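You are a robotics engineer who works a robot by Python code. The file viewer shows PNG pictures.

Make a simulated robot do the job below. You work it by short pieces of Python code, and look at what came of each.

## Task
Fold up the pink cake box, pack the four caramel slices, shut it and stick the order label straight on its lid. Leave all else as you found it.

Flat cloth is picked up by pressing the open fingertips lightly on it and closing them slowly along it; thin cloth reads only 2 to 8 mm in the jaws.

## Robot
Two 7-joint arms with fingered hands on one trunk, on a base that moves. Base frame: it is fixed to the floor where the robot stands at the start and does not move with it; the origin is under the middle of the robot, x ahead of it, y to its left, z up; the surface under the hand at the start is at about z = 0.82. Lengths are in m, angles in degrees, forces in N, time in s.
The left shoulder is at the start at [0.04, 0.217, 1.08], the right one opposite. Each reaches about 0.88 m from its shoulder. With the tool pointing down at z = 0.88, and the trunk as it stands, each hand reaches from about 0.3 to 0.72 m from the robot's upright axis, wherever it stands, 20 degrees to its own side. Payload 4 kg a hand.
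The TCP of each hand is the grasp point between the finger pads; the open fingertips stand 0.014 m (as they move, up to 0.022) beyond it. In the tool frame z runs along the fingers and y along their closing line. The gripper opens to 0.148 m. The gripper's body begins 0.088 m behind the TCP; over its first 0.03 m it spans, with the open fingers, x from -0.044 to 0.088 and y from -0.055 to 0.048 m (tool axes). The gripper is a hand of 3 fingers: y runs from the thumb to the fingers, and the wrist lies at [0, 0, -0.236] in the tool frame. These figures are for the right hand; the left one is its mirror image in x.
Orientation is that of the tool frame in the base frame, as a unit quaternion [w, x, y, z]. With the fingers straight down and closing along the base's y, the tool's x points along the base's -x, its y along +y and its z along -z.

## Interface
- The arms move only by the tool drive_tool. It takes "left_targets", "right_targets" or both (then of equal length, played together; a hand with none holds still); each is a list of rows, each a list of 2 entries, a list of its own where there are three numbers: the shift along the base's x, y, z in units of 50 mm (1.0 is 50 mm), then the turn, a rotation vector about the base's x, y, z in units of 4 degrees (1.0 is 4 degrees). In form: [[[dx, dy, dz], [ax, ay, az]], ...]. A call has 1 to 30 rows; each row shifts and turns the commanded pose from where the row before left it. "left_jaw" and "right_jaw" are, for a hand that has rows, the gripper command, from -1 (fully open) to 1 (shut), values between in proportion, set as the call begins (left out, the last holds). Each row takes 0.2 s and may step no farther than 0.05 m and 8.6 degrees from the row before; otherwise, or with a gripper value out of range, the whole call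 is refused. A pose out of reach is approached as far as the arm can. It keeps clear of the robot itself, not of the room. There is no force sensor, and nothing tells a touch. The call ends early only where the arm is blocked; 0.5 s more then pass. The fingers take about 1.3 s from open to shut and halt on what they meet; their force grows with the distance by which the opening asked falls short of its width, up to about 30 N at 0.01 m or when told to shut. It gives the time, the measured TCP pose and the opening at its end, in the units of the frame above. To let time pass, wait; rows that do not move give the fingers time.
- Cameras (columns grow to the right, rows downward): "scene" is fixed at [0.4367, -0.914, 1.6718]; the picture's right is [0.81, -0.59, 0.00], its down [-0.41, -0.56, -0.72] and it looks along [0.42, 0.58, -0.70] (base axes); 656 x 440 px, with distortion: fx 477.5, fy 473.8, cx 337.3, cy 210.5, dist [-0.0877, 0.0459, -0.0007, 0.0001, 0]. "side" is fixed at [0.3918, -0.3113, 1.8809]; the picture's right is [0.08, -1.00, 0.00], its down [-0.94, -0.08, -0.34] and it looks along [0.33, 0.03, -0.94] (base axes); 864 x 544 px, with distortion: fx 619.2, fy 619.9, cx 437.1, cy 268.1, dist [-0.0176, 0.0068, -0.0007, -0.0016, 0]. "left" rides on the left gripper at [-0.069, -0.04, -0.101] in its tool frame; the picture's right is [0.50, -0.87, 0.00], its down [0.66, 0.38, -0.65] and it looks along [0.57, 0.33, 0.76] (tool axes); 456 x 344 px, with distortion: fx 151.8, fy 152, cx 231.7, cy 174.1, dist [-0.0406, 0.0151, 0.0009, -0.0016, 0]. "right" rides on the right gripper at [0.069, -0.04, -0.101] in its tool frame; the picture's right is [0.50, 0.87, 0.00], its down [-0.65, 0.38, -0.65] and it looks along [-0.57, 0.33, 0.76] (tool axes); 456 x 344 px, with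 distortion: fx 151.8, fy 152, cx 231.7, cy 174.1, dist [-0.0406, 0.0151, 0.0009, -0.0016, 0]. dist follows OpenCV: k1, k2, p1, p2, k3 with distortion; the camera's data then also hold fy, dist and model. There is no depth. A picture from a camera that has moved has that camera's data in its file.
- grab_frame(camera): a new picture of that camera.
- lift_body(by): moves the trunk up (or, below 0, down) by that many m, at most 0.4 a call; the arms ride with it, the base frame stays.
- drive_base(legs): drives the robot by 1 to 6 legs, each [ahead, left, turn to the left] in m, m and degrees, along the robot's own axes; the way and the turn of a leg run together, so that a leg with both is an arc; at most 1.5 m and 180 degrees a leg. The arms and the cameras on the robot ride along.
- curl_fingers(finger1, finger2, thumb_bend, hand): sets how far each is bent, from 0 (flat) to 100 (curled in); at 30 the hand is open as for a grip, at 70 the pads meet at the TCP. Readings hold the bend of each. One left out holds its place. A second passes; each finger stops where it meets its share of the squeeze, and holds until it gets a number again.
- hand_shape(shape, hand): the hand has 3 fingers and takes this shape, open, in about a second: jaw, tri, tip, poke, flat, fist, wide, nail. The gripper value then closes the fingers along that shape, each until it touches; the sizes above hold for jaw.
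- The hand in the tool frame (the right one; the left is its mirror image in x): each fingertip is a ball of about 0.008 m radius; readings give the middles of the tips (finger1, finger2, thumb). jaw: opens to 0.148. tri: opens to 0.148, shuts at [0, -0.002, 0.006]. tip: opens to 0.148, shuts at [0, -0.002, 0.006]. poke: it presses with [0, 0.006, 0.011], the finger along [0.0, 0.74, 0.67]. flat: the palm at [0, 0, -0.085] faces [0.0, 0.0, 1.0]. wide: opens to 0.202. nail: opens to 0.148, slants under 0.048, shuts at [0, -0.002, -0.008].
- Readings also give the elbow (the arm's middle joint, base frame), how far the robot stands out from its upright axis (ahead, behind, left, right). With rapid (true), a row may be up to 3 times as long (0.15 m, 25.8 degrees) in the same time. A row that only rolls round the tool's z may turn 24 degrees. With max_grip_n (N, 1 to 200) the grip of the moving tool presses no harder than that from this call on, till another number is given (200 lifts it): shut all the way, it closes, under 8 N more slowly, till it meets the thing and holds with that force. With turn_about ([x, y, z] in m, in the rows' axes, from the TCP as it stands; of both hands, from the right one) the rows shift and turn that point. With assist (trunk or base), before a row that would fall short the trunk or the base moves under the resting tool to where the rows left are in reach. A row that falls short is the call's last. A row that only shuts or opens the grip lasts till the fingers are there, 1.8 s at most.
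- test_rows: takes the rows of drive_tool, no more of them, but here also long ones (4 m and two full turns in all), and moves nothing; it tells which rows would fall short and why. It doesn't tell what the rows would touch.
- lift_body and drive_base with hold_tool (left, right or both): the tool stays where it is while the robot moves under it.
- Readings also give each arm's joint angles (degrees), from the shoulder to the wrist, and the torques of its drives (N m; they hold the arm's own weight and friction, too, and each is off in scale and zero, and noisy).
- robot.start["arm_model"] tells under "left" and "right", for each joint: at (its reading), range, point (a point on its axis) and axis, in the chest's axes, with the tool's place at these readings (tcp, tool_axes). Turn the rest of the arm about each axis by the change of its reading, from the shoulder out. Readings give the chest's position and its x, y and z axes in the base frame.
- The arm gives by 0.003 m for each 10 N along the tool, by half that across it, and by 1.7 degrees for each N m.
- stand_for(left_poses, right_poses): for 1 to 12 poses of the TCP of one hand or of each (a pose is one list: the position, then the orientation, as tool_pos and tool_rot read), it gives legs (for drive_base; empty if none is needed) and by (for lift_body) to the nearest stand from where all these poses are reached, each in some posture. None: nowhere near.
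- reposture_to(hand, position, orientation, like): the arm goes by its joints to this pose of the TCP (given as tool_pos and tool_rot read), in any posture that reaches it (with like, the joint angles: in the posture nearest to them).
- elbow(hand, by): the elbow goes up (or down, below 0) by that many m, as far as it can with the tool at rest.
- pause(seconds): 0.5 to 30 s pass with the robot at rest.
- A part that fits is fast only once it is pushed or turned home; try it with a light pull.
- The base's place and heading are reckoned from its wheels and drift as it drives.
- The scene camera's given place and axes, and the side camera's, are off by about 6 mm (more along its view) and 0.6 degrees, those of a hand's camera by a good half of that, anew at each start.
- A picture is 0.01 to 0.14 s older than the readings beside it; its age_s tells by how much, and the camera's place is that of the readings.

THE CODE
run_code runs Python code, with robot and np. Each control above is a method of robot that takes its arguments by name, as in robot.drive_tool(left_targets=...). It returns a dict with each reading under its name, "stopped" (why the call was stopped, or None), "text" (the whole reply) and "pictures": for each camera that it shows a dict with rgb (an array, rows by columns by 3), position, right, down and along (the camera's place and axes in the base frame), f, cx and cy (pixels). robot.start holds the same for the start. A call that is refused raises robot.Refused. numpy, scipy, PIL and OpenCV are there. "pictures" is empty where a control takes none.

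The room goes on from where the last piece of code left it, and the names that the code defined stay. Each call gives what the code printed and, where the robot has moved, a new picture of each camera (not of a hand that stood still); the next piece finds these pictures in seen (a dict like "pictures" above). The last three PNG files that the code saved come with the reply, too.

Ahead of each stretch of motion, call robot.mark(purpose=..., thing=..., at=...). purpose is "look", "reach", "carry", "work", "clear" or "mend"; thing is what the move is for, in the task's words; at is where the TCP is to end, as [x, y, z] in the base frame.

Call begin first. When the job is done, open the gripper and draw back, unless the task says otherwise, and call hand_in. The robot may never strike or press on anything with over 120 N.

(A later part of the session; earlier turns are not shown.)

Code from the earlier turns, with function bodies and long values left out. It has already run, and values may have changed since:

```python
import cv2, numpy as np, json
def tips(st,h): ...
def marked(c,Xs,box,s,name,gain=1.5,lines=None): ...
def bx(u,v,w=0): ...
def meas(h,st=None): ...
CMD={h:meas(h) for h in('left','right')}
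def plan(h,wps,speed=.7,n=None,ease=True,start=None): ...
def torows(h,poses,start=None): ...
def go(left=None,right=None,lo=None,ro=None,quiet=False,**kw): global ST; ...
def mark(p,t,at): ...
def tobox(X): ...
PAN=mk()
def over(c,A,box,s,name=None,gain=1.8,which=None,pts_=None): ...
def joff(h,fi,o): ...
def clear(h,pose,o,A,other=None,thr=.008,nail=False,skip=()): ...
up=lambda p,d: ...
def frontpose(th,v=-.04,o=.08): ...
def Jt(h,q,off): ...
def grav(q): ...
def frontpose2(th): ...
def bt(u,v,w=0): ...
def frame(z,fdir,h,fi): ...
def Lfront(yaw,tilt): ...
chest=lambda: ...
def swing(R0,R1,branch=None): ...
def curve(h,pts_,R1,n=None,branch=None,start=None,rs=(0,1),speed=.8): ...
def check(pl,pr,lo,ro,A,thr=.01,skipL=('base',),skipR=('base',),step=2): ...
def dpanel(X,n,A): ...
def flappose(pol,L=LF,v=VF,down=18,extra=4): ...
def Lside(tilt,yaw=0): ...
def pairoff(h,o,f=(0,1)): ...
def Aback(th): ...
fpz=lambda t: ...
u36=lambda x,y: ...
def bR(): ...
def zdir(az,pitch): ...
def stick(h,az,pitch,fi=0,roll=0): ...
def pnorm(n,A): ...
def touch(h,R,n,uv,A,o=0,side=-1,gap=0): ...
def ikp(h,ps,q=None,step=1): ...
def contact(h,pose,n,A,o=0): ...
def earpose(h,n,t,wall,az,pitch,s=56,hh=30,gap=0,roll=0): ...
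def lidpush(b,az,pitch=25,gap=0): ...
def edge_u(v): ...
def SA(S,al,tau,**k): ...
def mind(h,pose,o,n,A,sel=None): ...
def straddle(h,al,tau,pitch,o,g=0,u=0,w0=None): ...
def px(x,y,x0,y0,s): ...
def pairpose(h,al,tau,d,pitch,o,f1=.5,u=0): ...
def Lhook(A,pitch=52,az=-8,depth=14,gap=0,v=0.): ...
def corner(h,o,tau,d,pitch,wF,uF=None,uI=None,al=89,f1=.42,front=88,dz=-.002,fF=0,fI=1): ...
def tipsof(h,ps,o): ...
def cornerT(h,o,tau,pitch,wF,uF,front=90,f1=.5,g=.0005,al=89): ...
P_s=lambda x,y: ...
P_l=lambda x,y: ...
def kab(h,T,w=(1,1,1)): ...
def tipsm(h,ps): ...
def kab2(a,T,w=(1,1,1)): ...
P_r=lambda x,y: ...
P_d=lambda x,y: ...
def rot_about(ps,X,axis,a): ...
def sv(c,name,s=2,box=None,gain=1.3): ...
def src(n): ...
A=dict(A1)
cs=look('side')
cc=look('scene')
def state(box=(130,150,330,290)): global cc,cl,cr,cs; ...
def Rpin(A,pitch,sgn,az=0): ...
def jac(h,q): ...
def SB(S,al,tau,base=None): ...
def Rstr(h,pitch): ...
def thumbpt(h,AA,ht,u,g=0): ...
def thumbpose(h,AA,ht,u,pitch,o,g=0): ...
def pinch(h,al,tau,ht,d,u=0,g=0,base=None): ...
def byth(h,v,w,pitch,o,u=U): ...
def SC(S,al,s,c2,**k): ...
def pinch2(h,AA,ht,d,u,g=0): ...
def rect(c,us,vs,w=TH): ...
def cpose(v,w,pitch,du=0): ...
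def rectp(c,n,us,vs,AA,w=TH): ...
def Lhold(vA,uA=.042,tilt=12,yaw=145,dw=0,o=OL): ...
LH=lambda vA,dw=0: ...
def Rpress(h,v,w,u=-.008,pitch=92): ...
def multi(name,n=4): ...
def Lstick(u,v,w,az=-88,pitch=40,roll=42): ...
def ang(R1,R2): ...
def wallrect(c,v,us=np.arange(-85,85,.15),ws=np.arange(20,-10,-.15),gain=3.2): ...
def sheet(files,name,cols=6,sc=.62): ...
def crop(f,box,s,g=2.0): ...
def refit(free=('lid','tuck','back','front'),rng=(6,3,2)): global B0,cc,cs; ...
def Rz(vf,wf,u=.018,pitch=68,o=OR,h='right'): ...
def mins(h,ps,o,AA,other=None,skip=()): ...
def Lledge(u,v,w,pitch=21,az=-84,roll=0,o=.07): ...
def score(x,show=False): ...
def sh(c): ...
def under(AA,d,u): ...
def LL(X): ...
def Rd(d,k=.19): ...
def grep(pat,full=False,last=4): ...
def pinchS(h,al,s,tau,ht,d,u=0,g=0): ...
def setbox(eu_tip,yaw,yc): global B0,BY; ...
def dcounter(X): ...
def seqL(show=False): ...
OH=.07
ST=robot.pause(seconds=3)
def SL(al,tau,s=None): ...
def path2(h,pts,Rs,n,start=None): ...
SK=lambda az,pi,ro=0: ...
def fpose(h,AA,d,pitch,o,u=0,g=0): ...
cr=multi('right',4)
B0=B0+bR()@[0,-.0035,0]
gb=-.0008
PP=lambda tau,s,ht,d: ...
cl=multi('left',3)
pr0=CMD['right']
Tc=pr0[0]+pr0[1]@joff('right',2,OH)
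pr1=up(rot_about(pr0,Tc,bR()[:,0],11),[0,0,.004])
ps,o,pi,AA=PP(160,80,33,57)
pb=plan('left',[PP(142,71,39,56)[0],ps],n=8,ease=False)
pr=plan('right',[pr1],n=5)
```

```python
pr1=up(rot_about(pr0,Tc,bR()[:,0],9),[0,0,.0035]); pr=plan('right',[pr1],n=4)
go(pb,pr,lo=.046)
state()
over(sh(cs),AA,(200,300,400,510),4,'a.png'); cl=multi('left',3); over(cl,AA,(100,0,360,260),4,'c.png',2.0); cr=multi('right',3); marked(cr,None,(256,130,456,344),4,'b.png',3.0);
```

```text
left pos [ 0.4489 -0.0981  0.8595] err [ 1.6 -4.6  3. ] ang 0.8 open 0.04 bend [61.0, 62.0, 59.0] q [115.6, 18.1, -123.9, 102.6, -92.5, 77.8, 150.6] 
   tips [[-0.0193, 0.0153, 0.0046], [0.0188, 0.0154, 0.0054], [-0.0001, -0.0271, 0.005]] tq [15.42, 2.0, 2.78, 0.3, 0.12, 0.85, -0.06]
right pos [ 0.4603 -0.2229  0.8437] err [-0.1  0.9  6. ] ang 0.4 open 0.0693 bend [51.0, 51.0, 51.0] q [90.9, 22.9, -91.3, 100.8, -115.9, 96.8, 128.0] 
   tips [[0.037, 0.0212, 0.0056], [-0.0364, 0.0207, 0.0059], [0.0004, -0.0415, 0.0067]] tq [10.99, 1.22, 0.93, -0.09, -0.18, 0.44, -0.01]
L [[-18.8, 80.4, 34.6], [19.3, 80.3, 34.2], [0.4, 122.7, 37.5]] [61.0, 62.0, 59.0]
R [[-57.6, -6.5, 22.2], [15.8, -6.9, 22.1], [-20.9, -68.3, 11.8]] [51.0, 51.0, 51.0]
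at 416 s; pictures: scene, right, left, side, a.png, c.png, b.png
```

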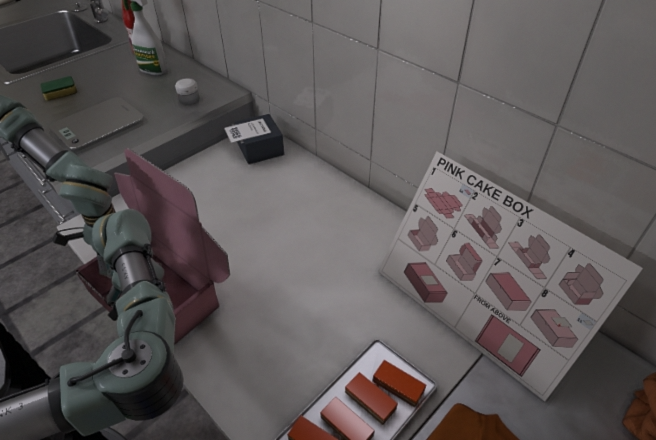

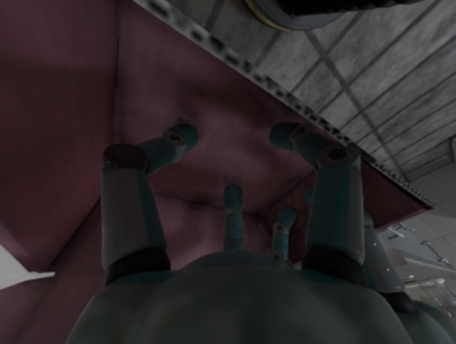

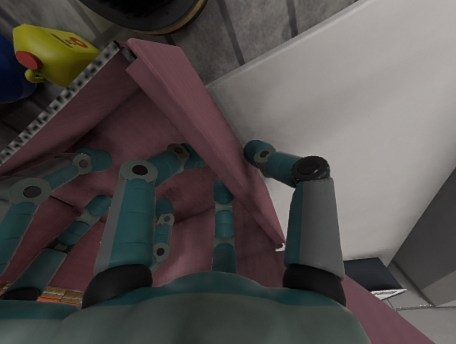

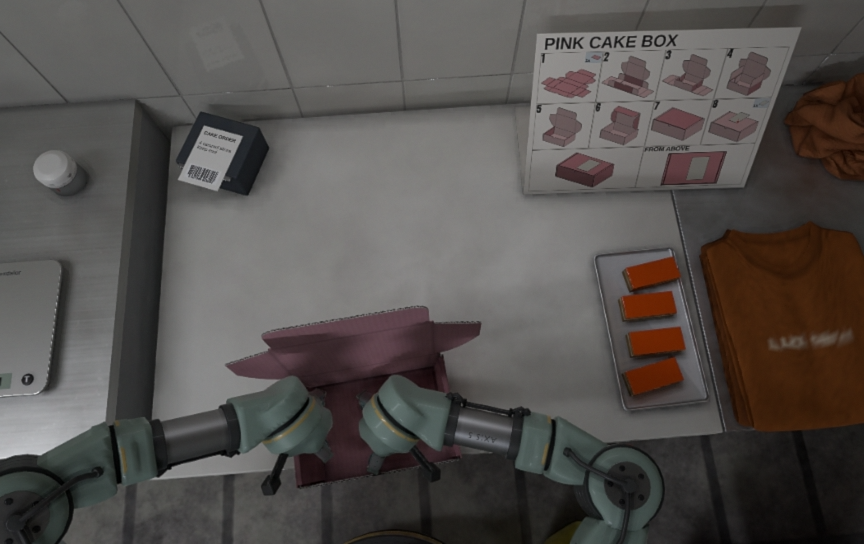

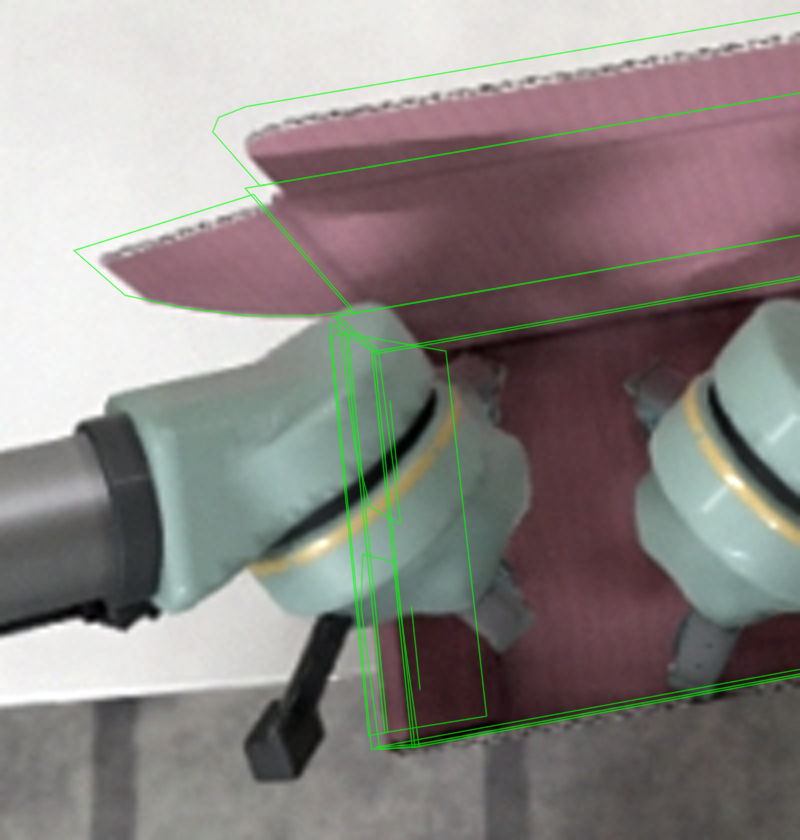

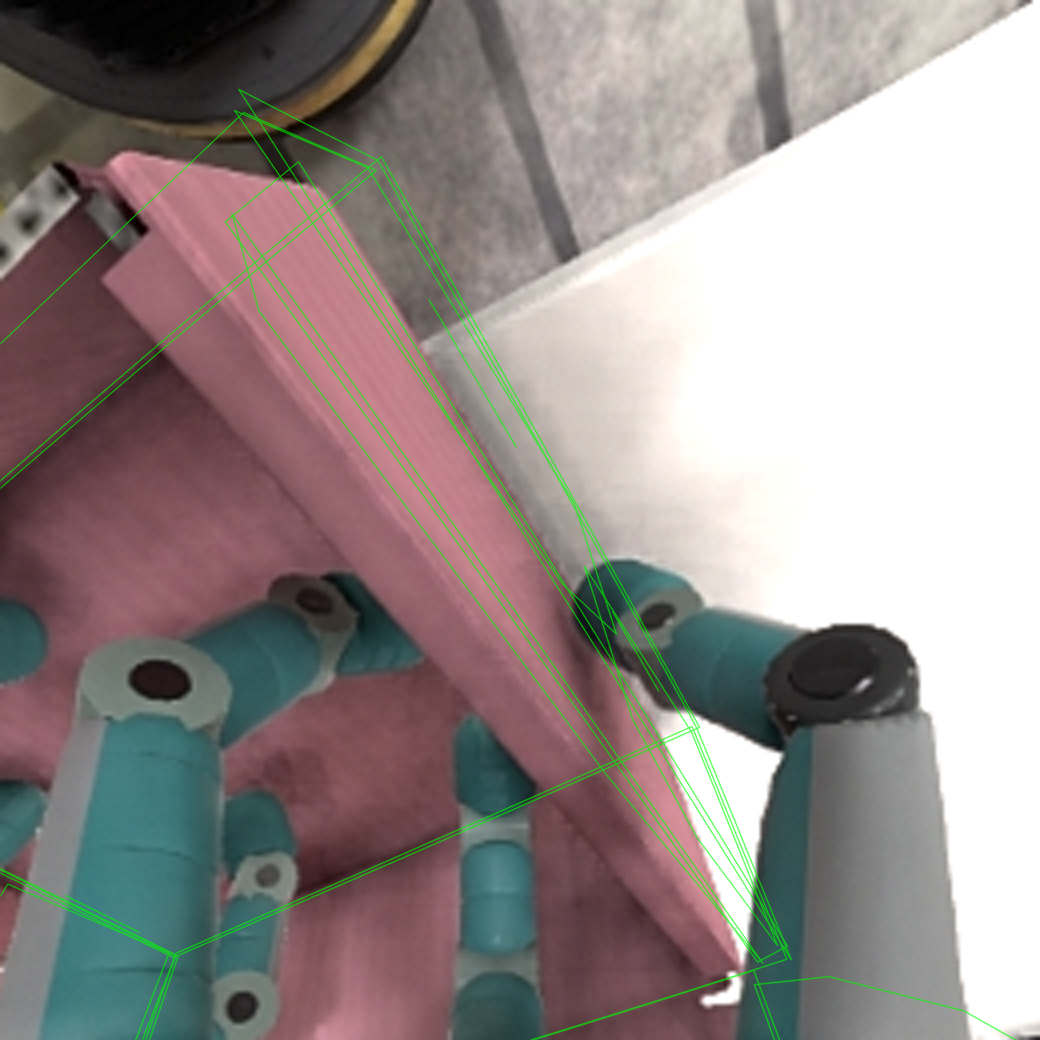

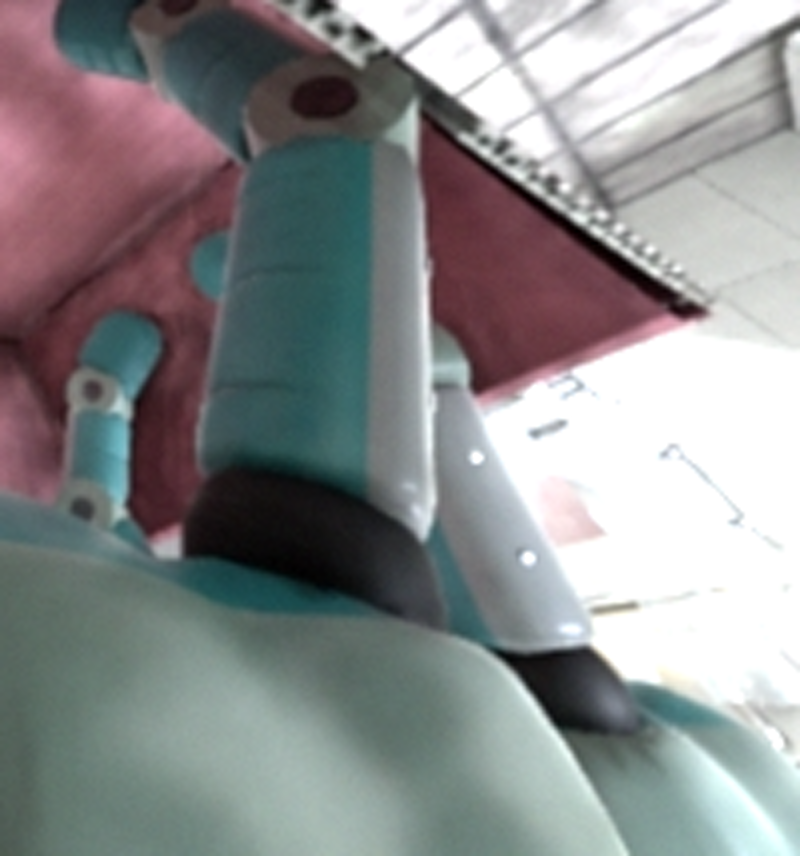

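```python
Bk=B0.copy(); A.update(AA); A.update(lid=-3,tuck=.5,back=89); B0=B0+bR()@[0,-.004,0]
refit(); print((bR().T@(B0-Bk)*1000).round(1))
B0=B0+bR()@[0,-.0035,0]; state()
over(cl,A,(100,0,360,260),4,'c.png',2.0); over(sh(cs),A,(200,280,500,510),3.5,'a.png'); over(sh(cc),A,(40,130,260,370),4,'b.png')
print(grep('max_grip_n=14',True,2))
```

```text
fit 634 rms 0.74 [ 0.473  -0.2018 14.704  -4.1466  0.635  89.134  89.7078] ('lid', 'tuck', 'back', 'front')
[-0.1 -8.2  0. ]
L [[-19.0, 92.1, 34.6], [19.1, 92.1, 34.2], [0.1, 134.4, 37.5]] [61.0, 62.0, 59.0]
R [[-57.5, 5.0, 22.2], [15.9, 4.9, 22.1], [-20.6, -56.6, 11.8]] [51.0, 51.0, 51.0]
['code244', 'code288']
##### code244
ps=up(CMD['right'],[0,-.003,.0075])
go(None,plan('right',[ps],n=4,ease=False)+[ps]*3,ro=0,max_grip_n=14)
refit(); state(); cr=multi('right',4)
over(cr,A,(100,0,380,260),3.5,'c.png',2.0); marked(cr,None,(170,0,370,200),5,'b.png',2.4);
##### code288
Bk=B0.copy(); A.update(AA); A.update(lid=-3,tuck=.5,back=89); B0=B0+bR()@[0,-.004,0]
refit(); print((bR().T@(B0-Bk)*1000).round(1))
B0=B0+bR()@[0,-.0035,0]; state()
over(cl,A,(100,0,360,260),4,'c.png',2.0); over(sh(cs),A,(200,280,500,510),3.5,'a.png'); over(sh(cc),A,(40,130,260,370),4,'b.png')
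print(grep('max_grip_n=14',True,2))
None
at 416 s; pictures: c.png, a.png, b.png
```

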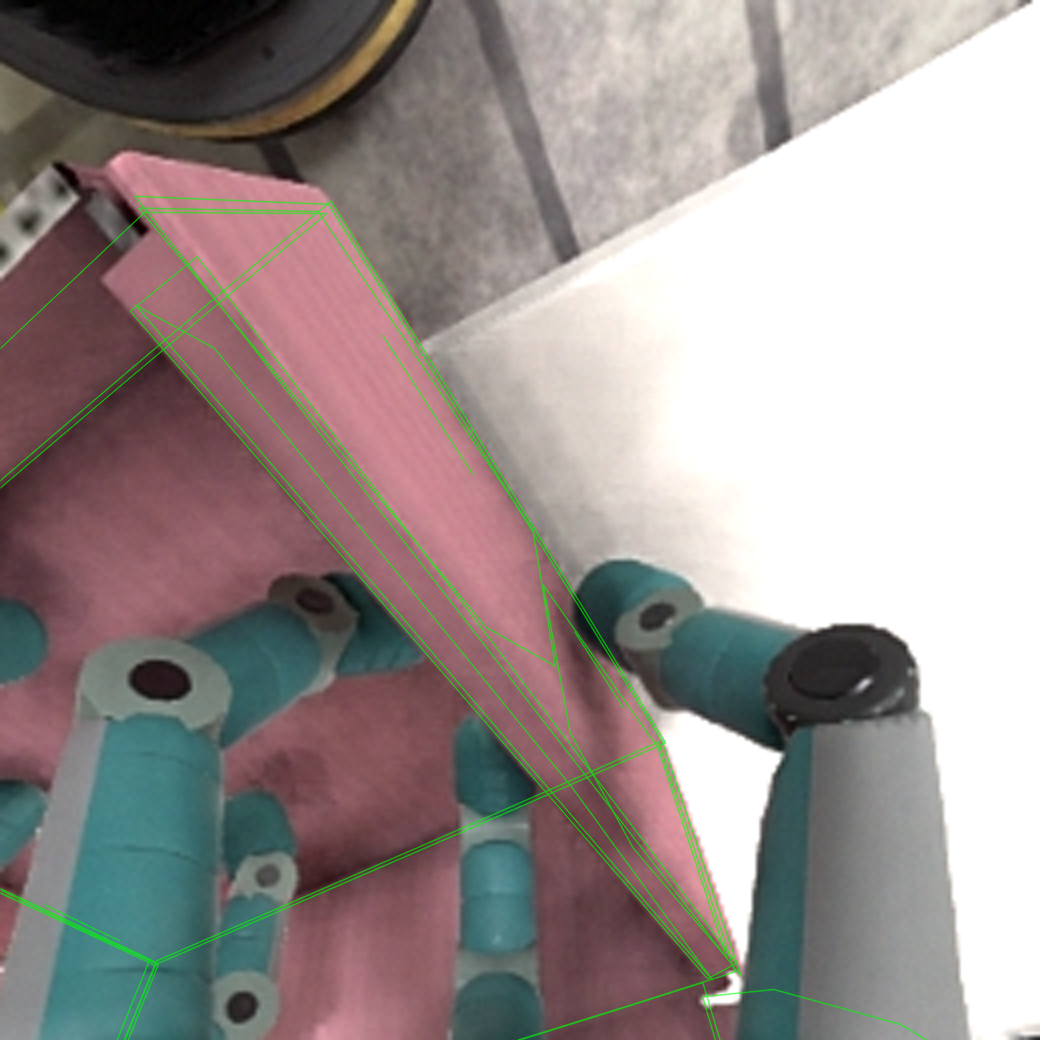

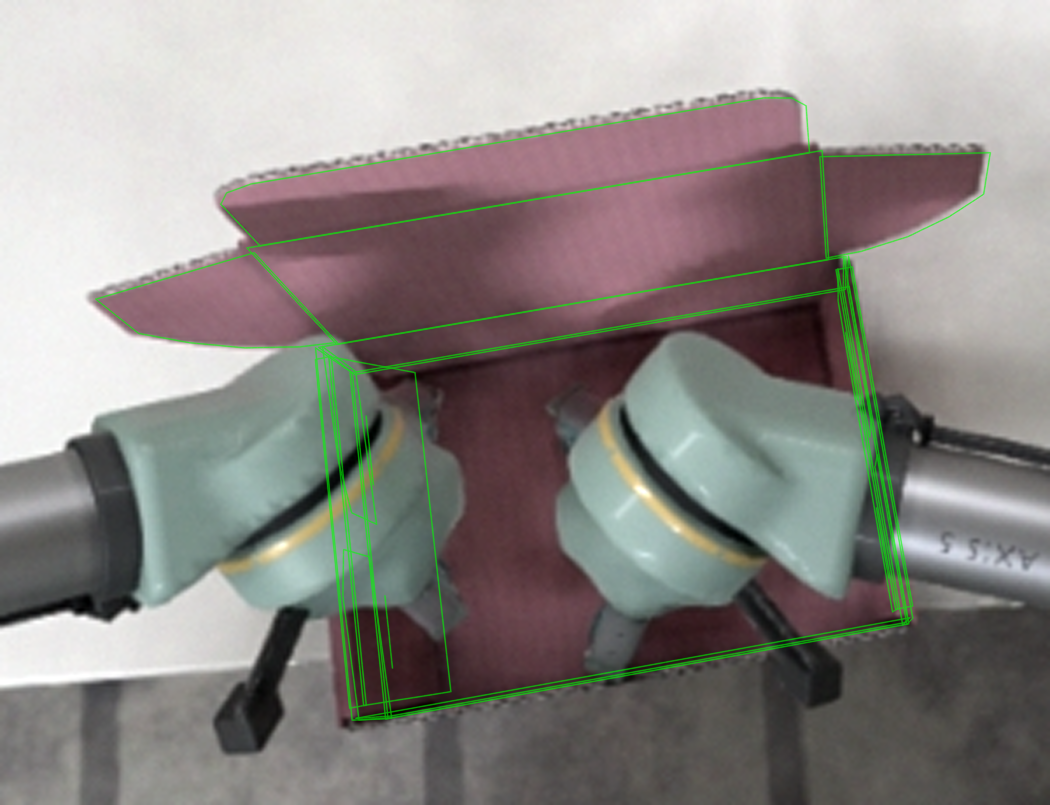

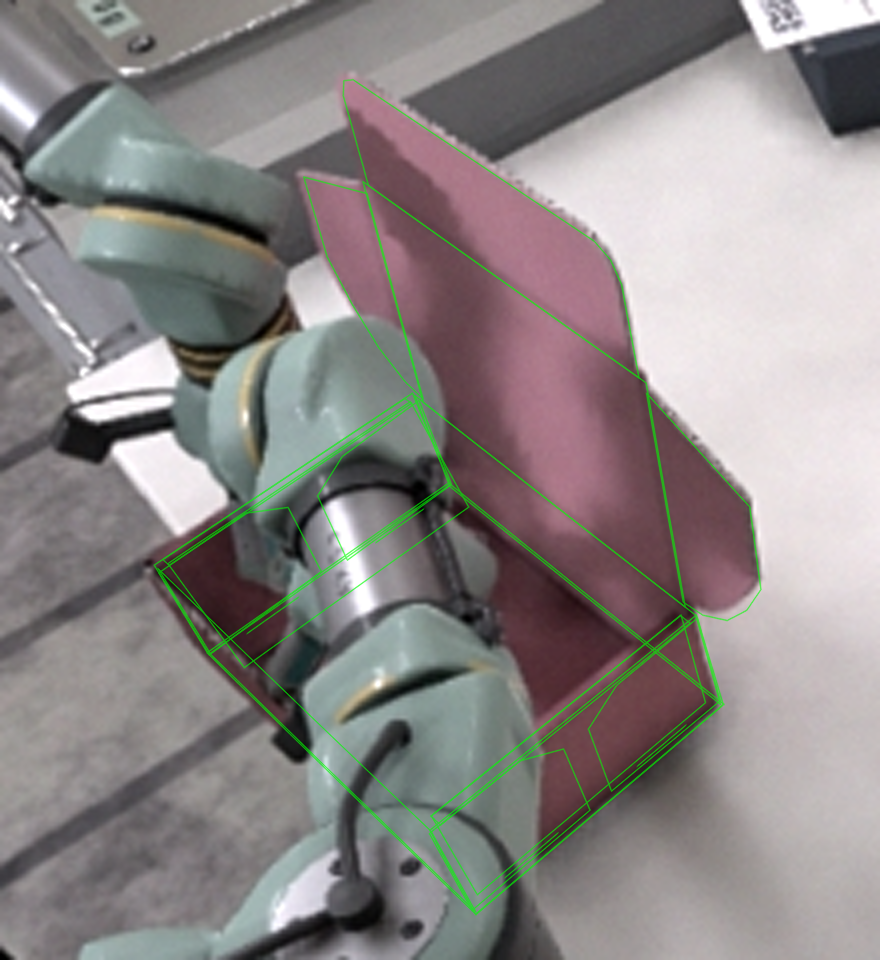

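```python
print((tobox(CMD['left'][0])*1000).round(1),(tobox(meas('left')[0])*1000).round(1))
p1=(bx(0,.1085,.0305),Rstr('left',94))
p2=(bx(0,.1125,.0335),Rstr('left',93))
mark('work','pink cake box (seat the left tabs)',p2[0])
go(plan('left',[p1],n=3,ease=False),quiet=False)
go(plan('left',[p2],n=4,ease=False)+[p2]*3,lo=0,max_grip_n=14)
state(); cl=multi('left',3); cr=multi('right',4)
over(cl,A,(100,0,360,260),4,'c.png',2.0); marked(cr,None,(230,130,456,300),5,'b.png',3.0);
```

```text
[ -0.2 111.8  37.5] [  0.2 107.   40.5]
left pos [ 0.4502 -0.1008  0.8513] err [ 1.9 -4.1  1.8] ang 0.3 open 0.0478 bend [56.0, 56.0, 57.0] q [114.6, 17.9, -123.9, 102.0, -92.6, 77.4, 150.6] 
   tips [[-0.0281, 0.0158, 0.0061], [0.0293, 0.0164, 0.006], [0.0, -0.0311, 0.0062]] tq [14.97, 1.97, 4.07, 0.45, 0.26, 0.38, -0.04]
left pos [ 0.45   -0.0964  0.8532] err [ 2.7 -3.6  0.7] ang 0.1 open 0.0245 bend [62.0, 63.0, 60.0] q [114.7, 19.2, -123.5, 102.8, -92.5, 76.8, 150.3] 
   tips [[-0.016, 0.0119, 0.0082], [0.0152, 0.0136, 0.008], [0.0006, -0.0268, 0.0068]] tq [14.94, 3.03, 2.49, -0.31, -0.02, 1.09, -0.11]
L [[-14.3, 96.9, 25.4], [16.9, 95.2, 25.5], [2.3, 135.5, 28.8]] [62.0, 63.0, 60.0]
R [[-56.3, 3.0, 22.0], [17.1, 2.7, 22.3], [-19.3, -56.6, 12.4]] [51.0, 51.0, 53.0]
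at 419 s; pictures: scene, left, side, c.png, b.png
```

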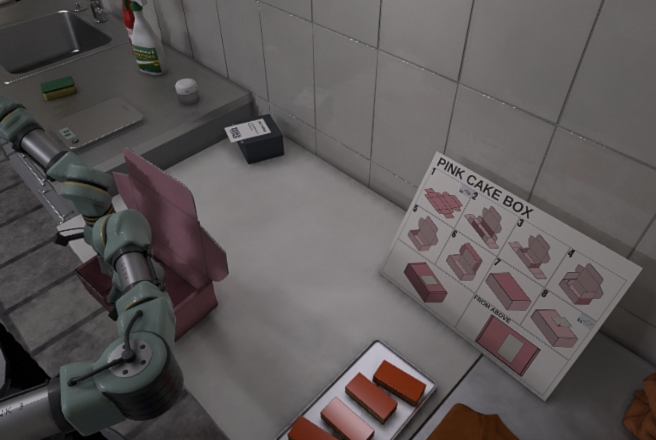

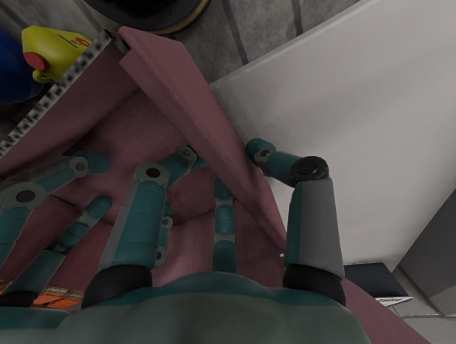

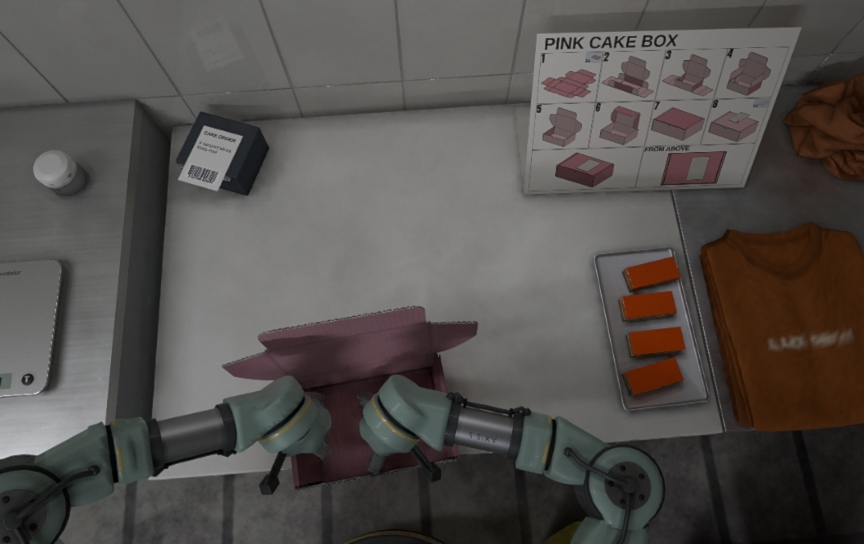

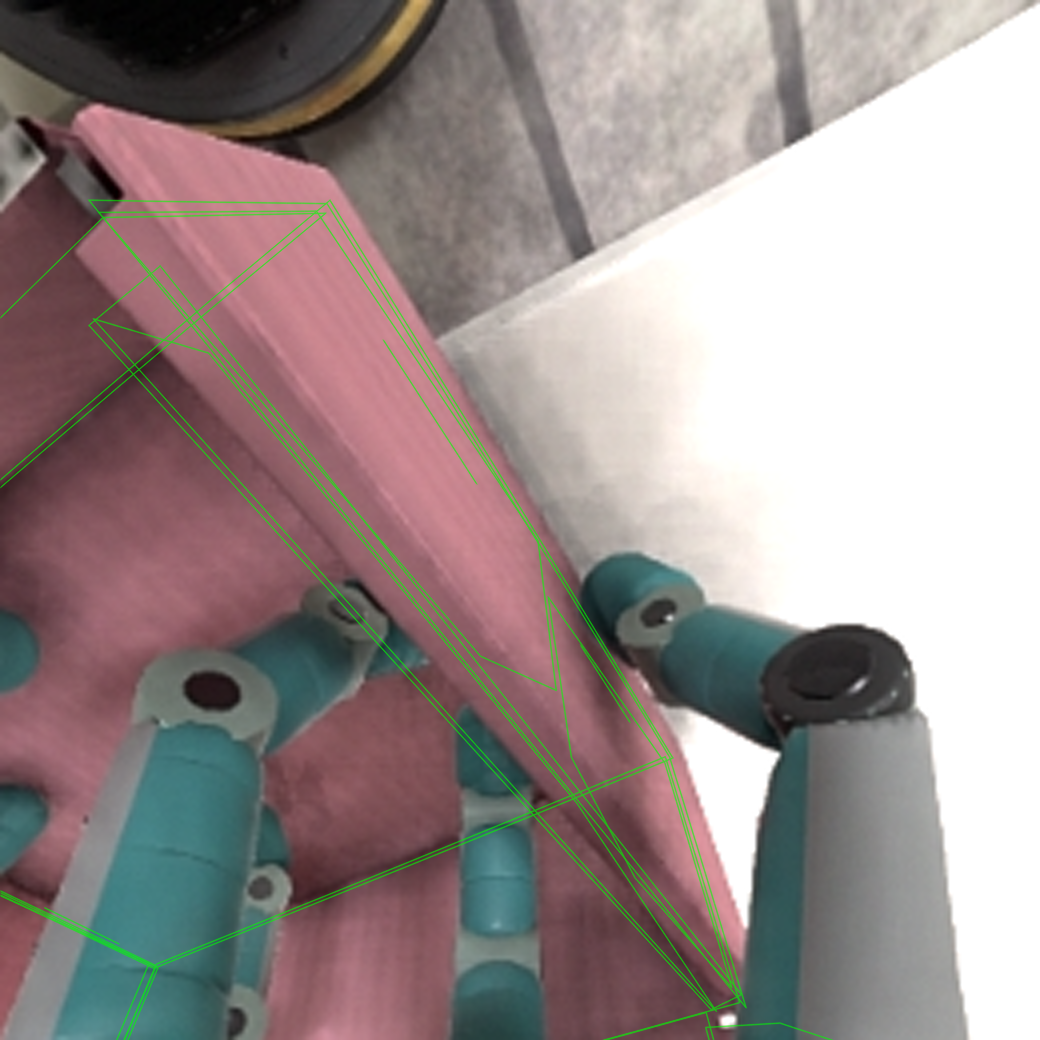

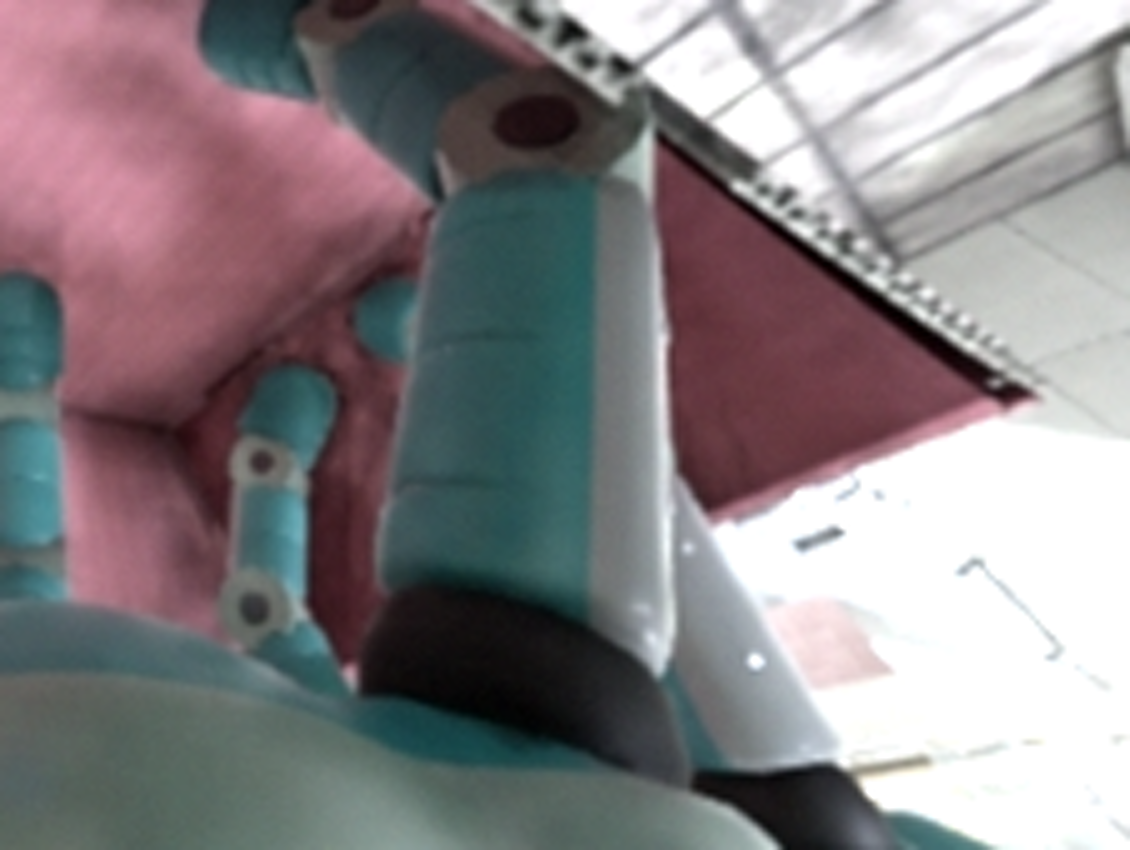

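```python
tl=np.array([0,-.0268,.0068]); T=CMD['left'][0]+CMD['left'][1]@tl
R_=Rstr('left',89); p3=up((T-R_@tl,R_),[0,.002,.003]); print((tobox(p3[0])*1000).round(1))
go(plan('left',[p3],n=4,ease=False)+[p3]*3,lo=0,max_grip_n=15)
state(); cl=multi('left',3); cr=multi('right',4)
marked(cl,None,(100,0,360,260),4,'c.png',2.0); marked(cr,None,(230,130,456,300),5,'b.png',3.0);
```

```text
[ -0.  114.9  38.4]
left pos [ 0.4489 -0.0921  0.8553] err [ 2.2 -1.6 -2.1] ang 0.2 open 0.0161 bend [71.0, 71.0, 61.0] q [114.4, 23.1, -122.3, 105.3, -92.9, 74.0, 151.0] 
   tips [[-0.0046, 0.0041, 0.0068], [0.0058, 0.0042, 0.0049], [-0.0001, -0.0235, 0.0044]] tq [17.44, 1.18, 5.35, -0.96, 0.06, 0.4, -0.06]
L [[-2.9, 108.6, 29.6], [7.5, 108.5, 31.5], [1.6, 136.2, 31.4]] [71.0, 71.0, 61.0]
R [[-57.3, 5.3, 21.9], [16.1, 5.0, 21.8], [-20.1, -57.1, 12.5]] [51.0, 51.0, 51.0]
at 421 s; pictures: scene, right, left, side, c.png, b.png
```

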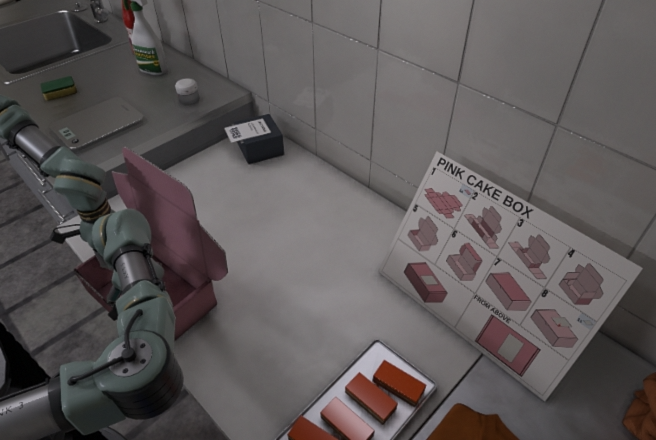

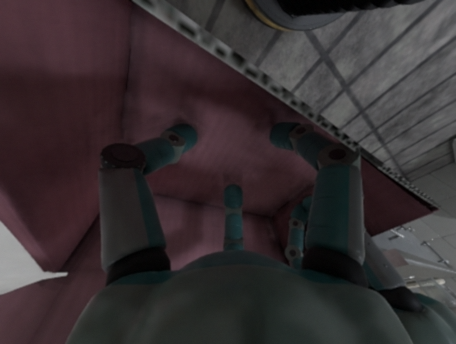

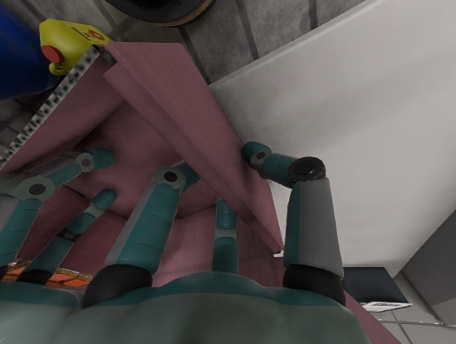

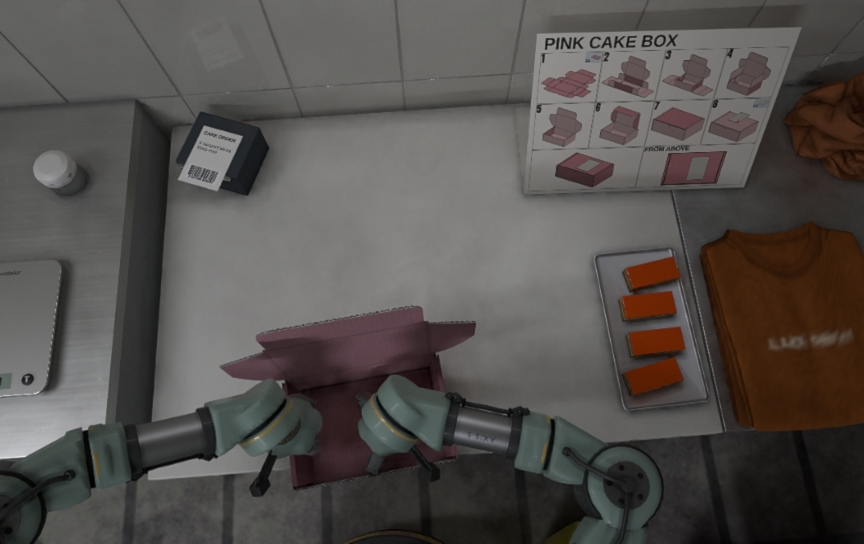

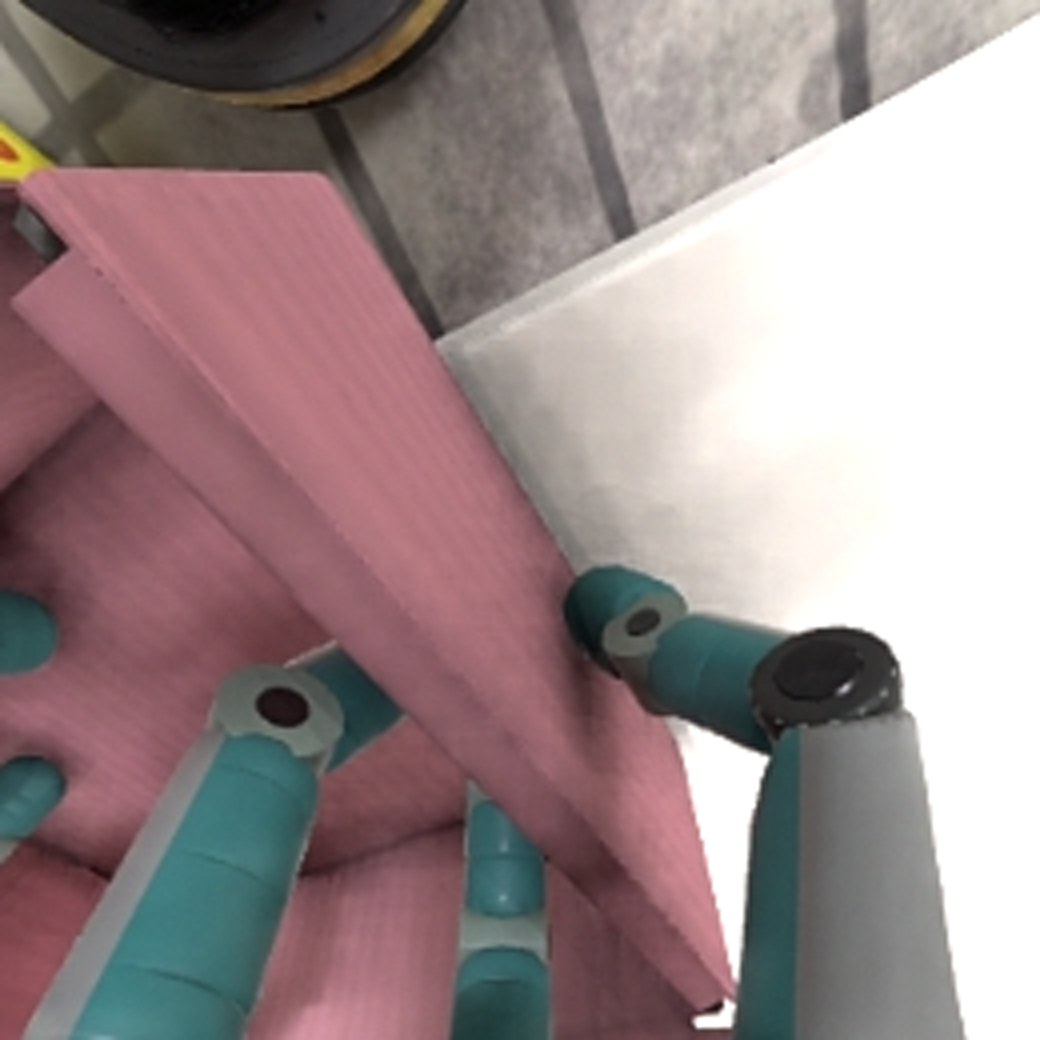

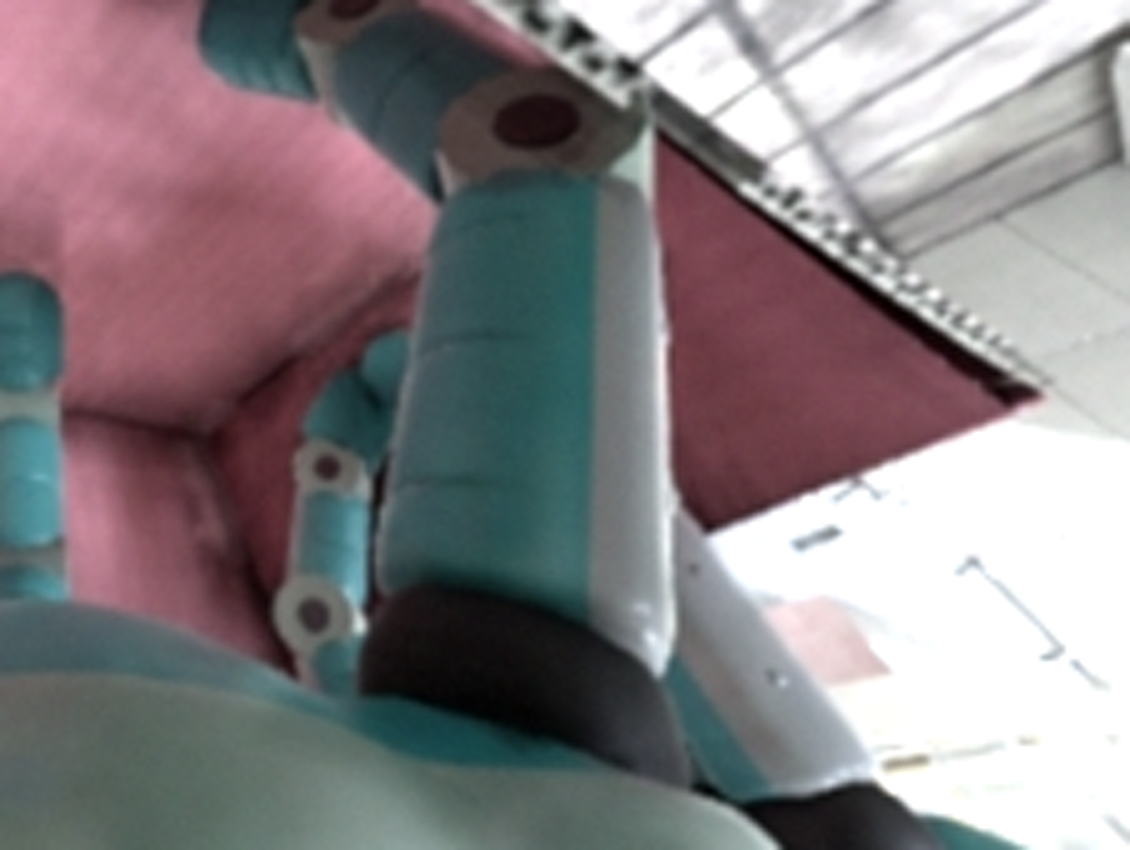

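```python
go([p3]*5,lo=0,max_grip_n=19)
tl=np.array([0,-.0225,.0044]); T=CMD['left'][0]+CMD['left'][1]@tl
R_=Rstr('left',92); p4=up((T-R_@tl,R_),[0,0,-.005])
go(plan('left',[p4],n=3,ease=False)+[p4])
state(); cl=multi('left',3); cr=multi('right',4)
marked(cl,None,(80,0,340,260),4,'c.png',2.0); marked(cr,None,(230,130,456,300),5,'b.png',3.0);
```

```text
left pos [ 0.4489 -0.092   0.8571] err [ 2.2 -1.5 -0.3] ang 0.3 open 0.0144 bend [72.0, 71.0, 62.0] q [114.6, 23.1, -122.3, 105.2, -92.9, 74.1, 151.0] 
   tips [[-0.0041, 0.0003, 0.0049], [0.0057, 0.0003, 0.0044], [-0.0001, -0.0202, 0.0039]] tq [17.73, 1.0, 6.2, -0.56, 0.25, -0.07, -0.07]
left pos [ 0.4483 -0.0931  0.8542] err [ 1.5 -2.4  3. ] ang 0.4 open 0.0144 bend [72.0, 72.0, 62.0] q [114.8, 20.5, -123.4, 103.9, -93.1, 76.1, 150.8] 
   tips [[-0.0041, 0.0003, 0.0049], [0.0057, 0.0003, 0.0044], [-0.0001, -0.0202, 0.0039]] tq [13.95, -0.32, 4.42, 0.01, 0.29, -0.44, -0.07]
L [[-3.2, 111.9, 30.3], [6.6, 111.9, 30.8], [0.8, 132.3, 32.0]] [72.0, 72.0, 62.0]
R [[-57.9, 3.6, 22.3], [15.5, 3.5, 22.3], [-20.1, -59.9, 13.1]] [51.0, 51.0, 51.0]
at 423 s; pictures: scene, left, side, c.png, b.png
```

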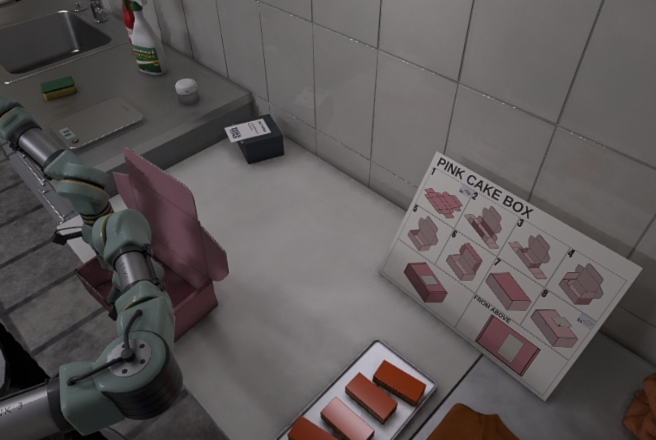

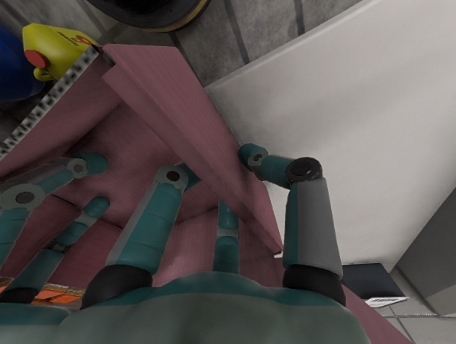

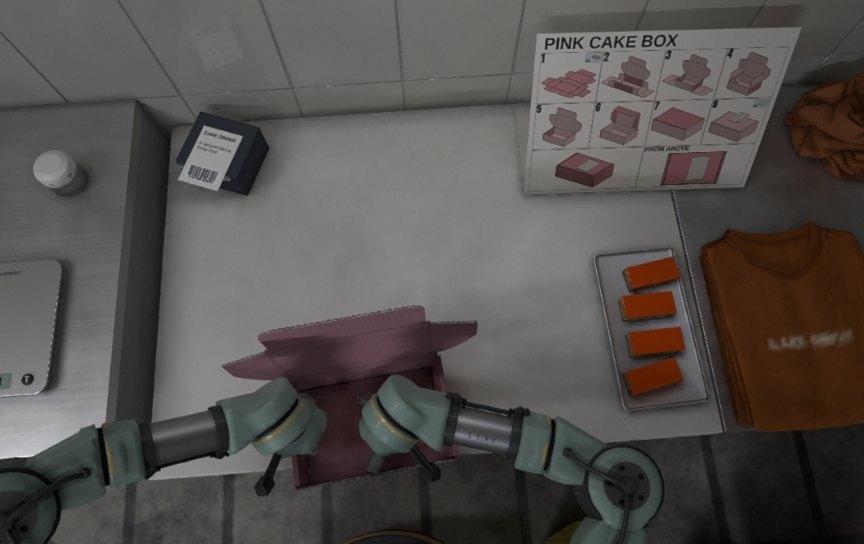

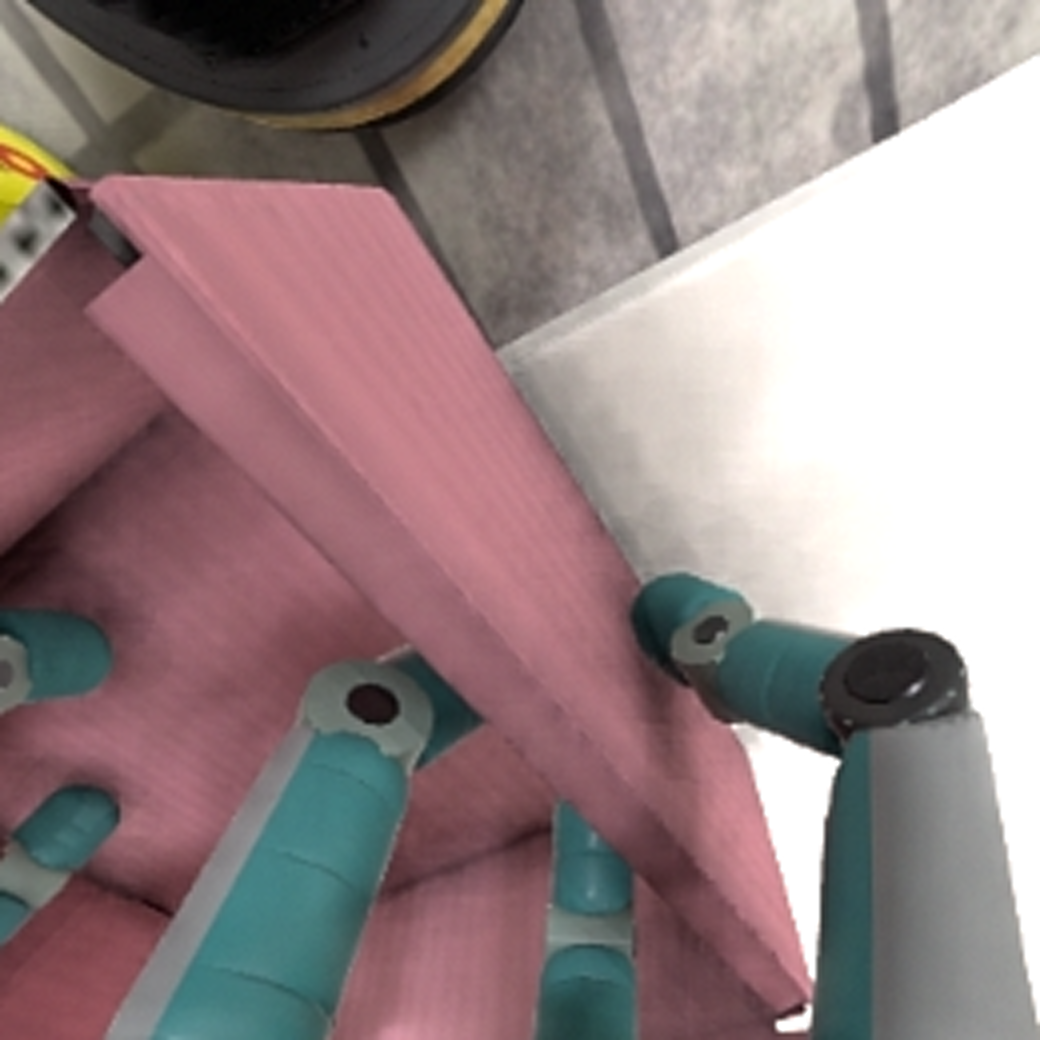

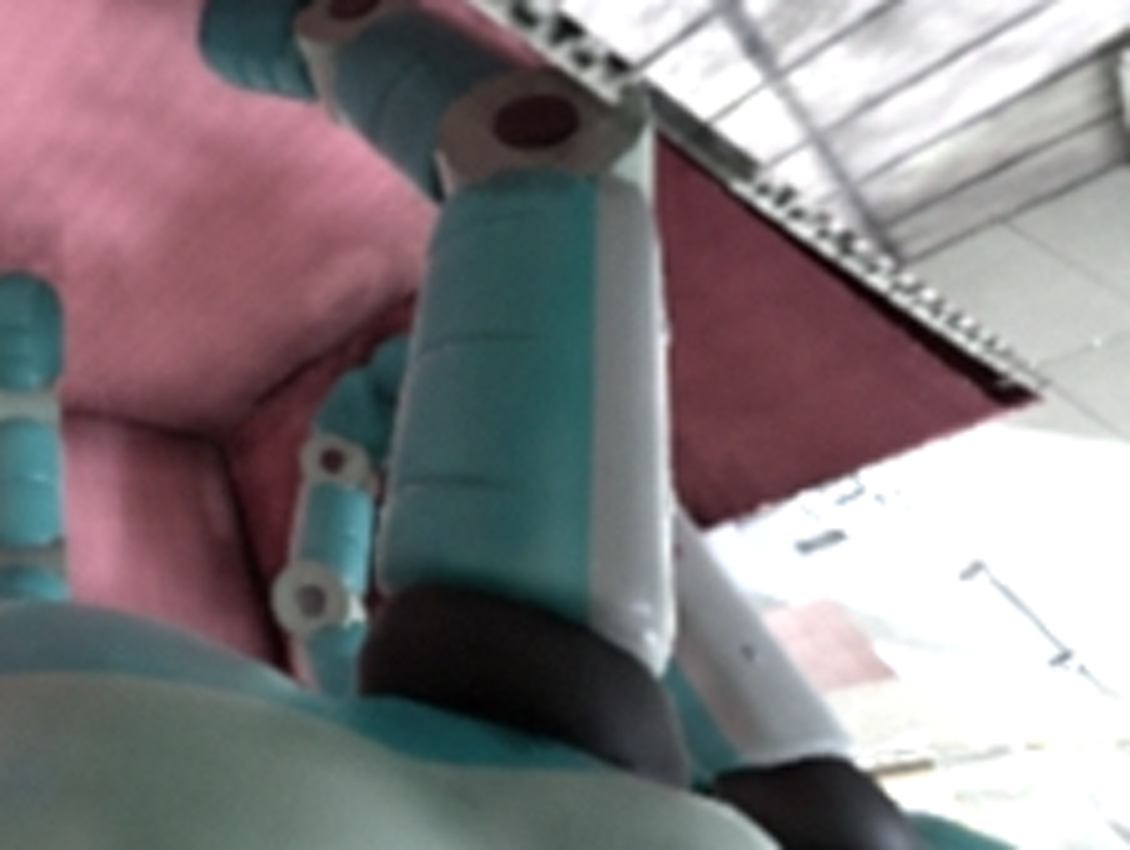

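```python
print(PAN['flapL'],PAN['lid'],PAN['tuck'])
cs=multi('side',4); cc=multi('scene',4)
marked(cs,None,(580,235,720,420),6,'a.png',1.6); marked(cc,None,(270,330,450,440),6,'b.png',1.6)
SHR=np.array([0.04,-0.445,1.08]); SHL=np.array([.006,-.012,1.08])
for nm,S_,X in [('flapR',SHR,bx(.087,-.16-.06,.213+.228)),('flapL',SHL,bx(.087,.22,.441)),('tuck',SHR,bx(.09,-.03,.283+.236)),('tuckend',SHR,bx(-.185,-.03,.13)),('tuckL',SHL,bx(.09,.03,.283+.236)),('tuckendL',SHL,bx(-.185,.03,.13))]:
    print(nm,np.linalg.norm(X-S_).round(3))
print({k:ST[k] for k in ST if 'chest' in k or 'base' in k or 'stand' in k or 'trunk' in k})
```

```text
('lid', ((0, 111), (1, 0)), [(160, 111), (163, 127), (176, 148), (198, 166), (224, 180), (279, 180), (303, 111)]) ('back', ((157, 0), (0, -1)), [(157, -112), (310, -112), (310, 112), (157, 112)]) ('lid', ((310, 0), (0, -1)), [(310, -107), (365, -107), (376, -102), (381, -92), (381, 92), (376, 102), (365, 107), (310, 107)])
flapR 0.606
flapL 0.532
tuck 0.636
tuckend 0.339
tuckL 0.622
tuckendL 0.375
{'trunk travel left (down, up)': [-0.25, 0.256], 'stands out': [0.541, 0.276, 0.393, 0.389], 'chest position': [-0.0117, -0.2309, 1.0779], 'chest axes': [[0.9965, 0.0831, -0.0033], [-0.0831, 0.9965, -0.0004], [0.0032, 0.0007, 1.0]]}
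at 423 s; pictures: a.png, b.png
```

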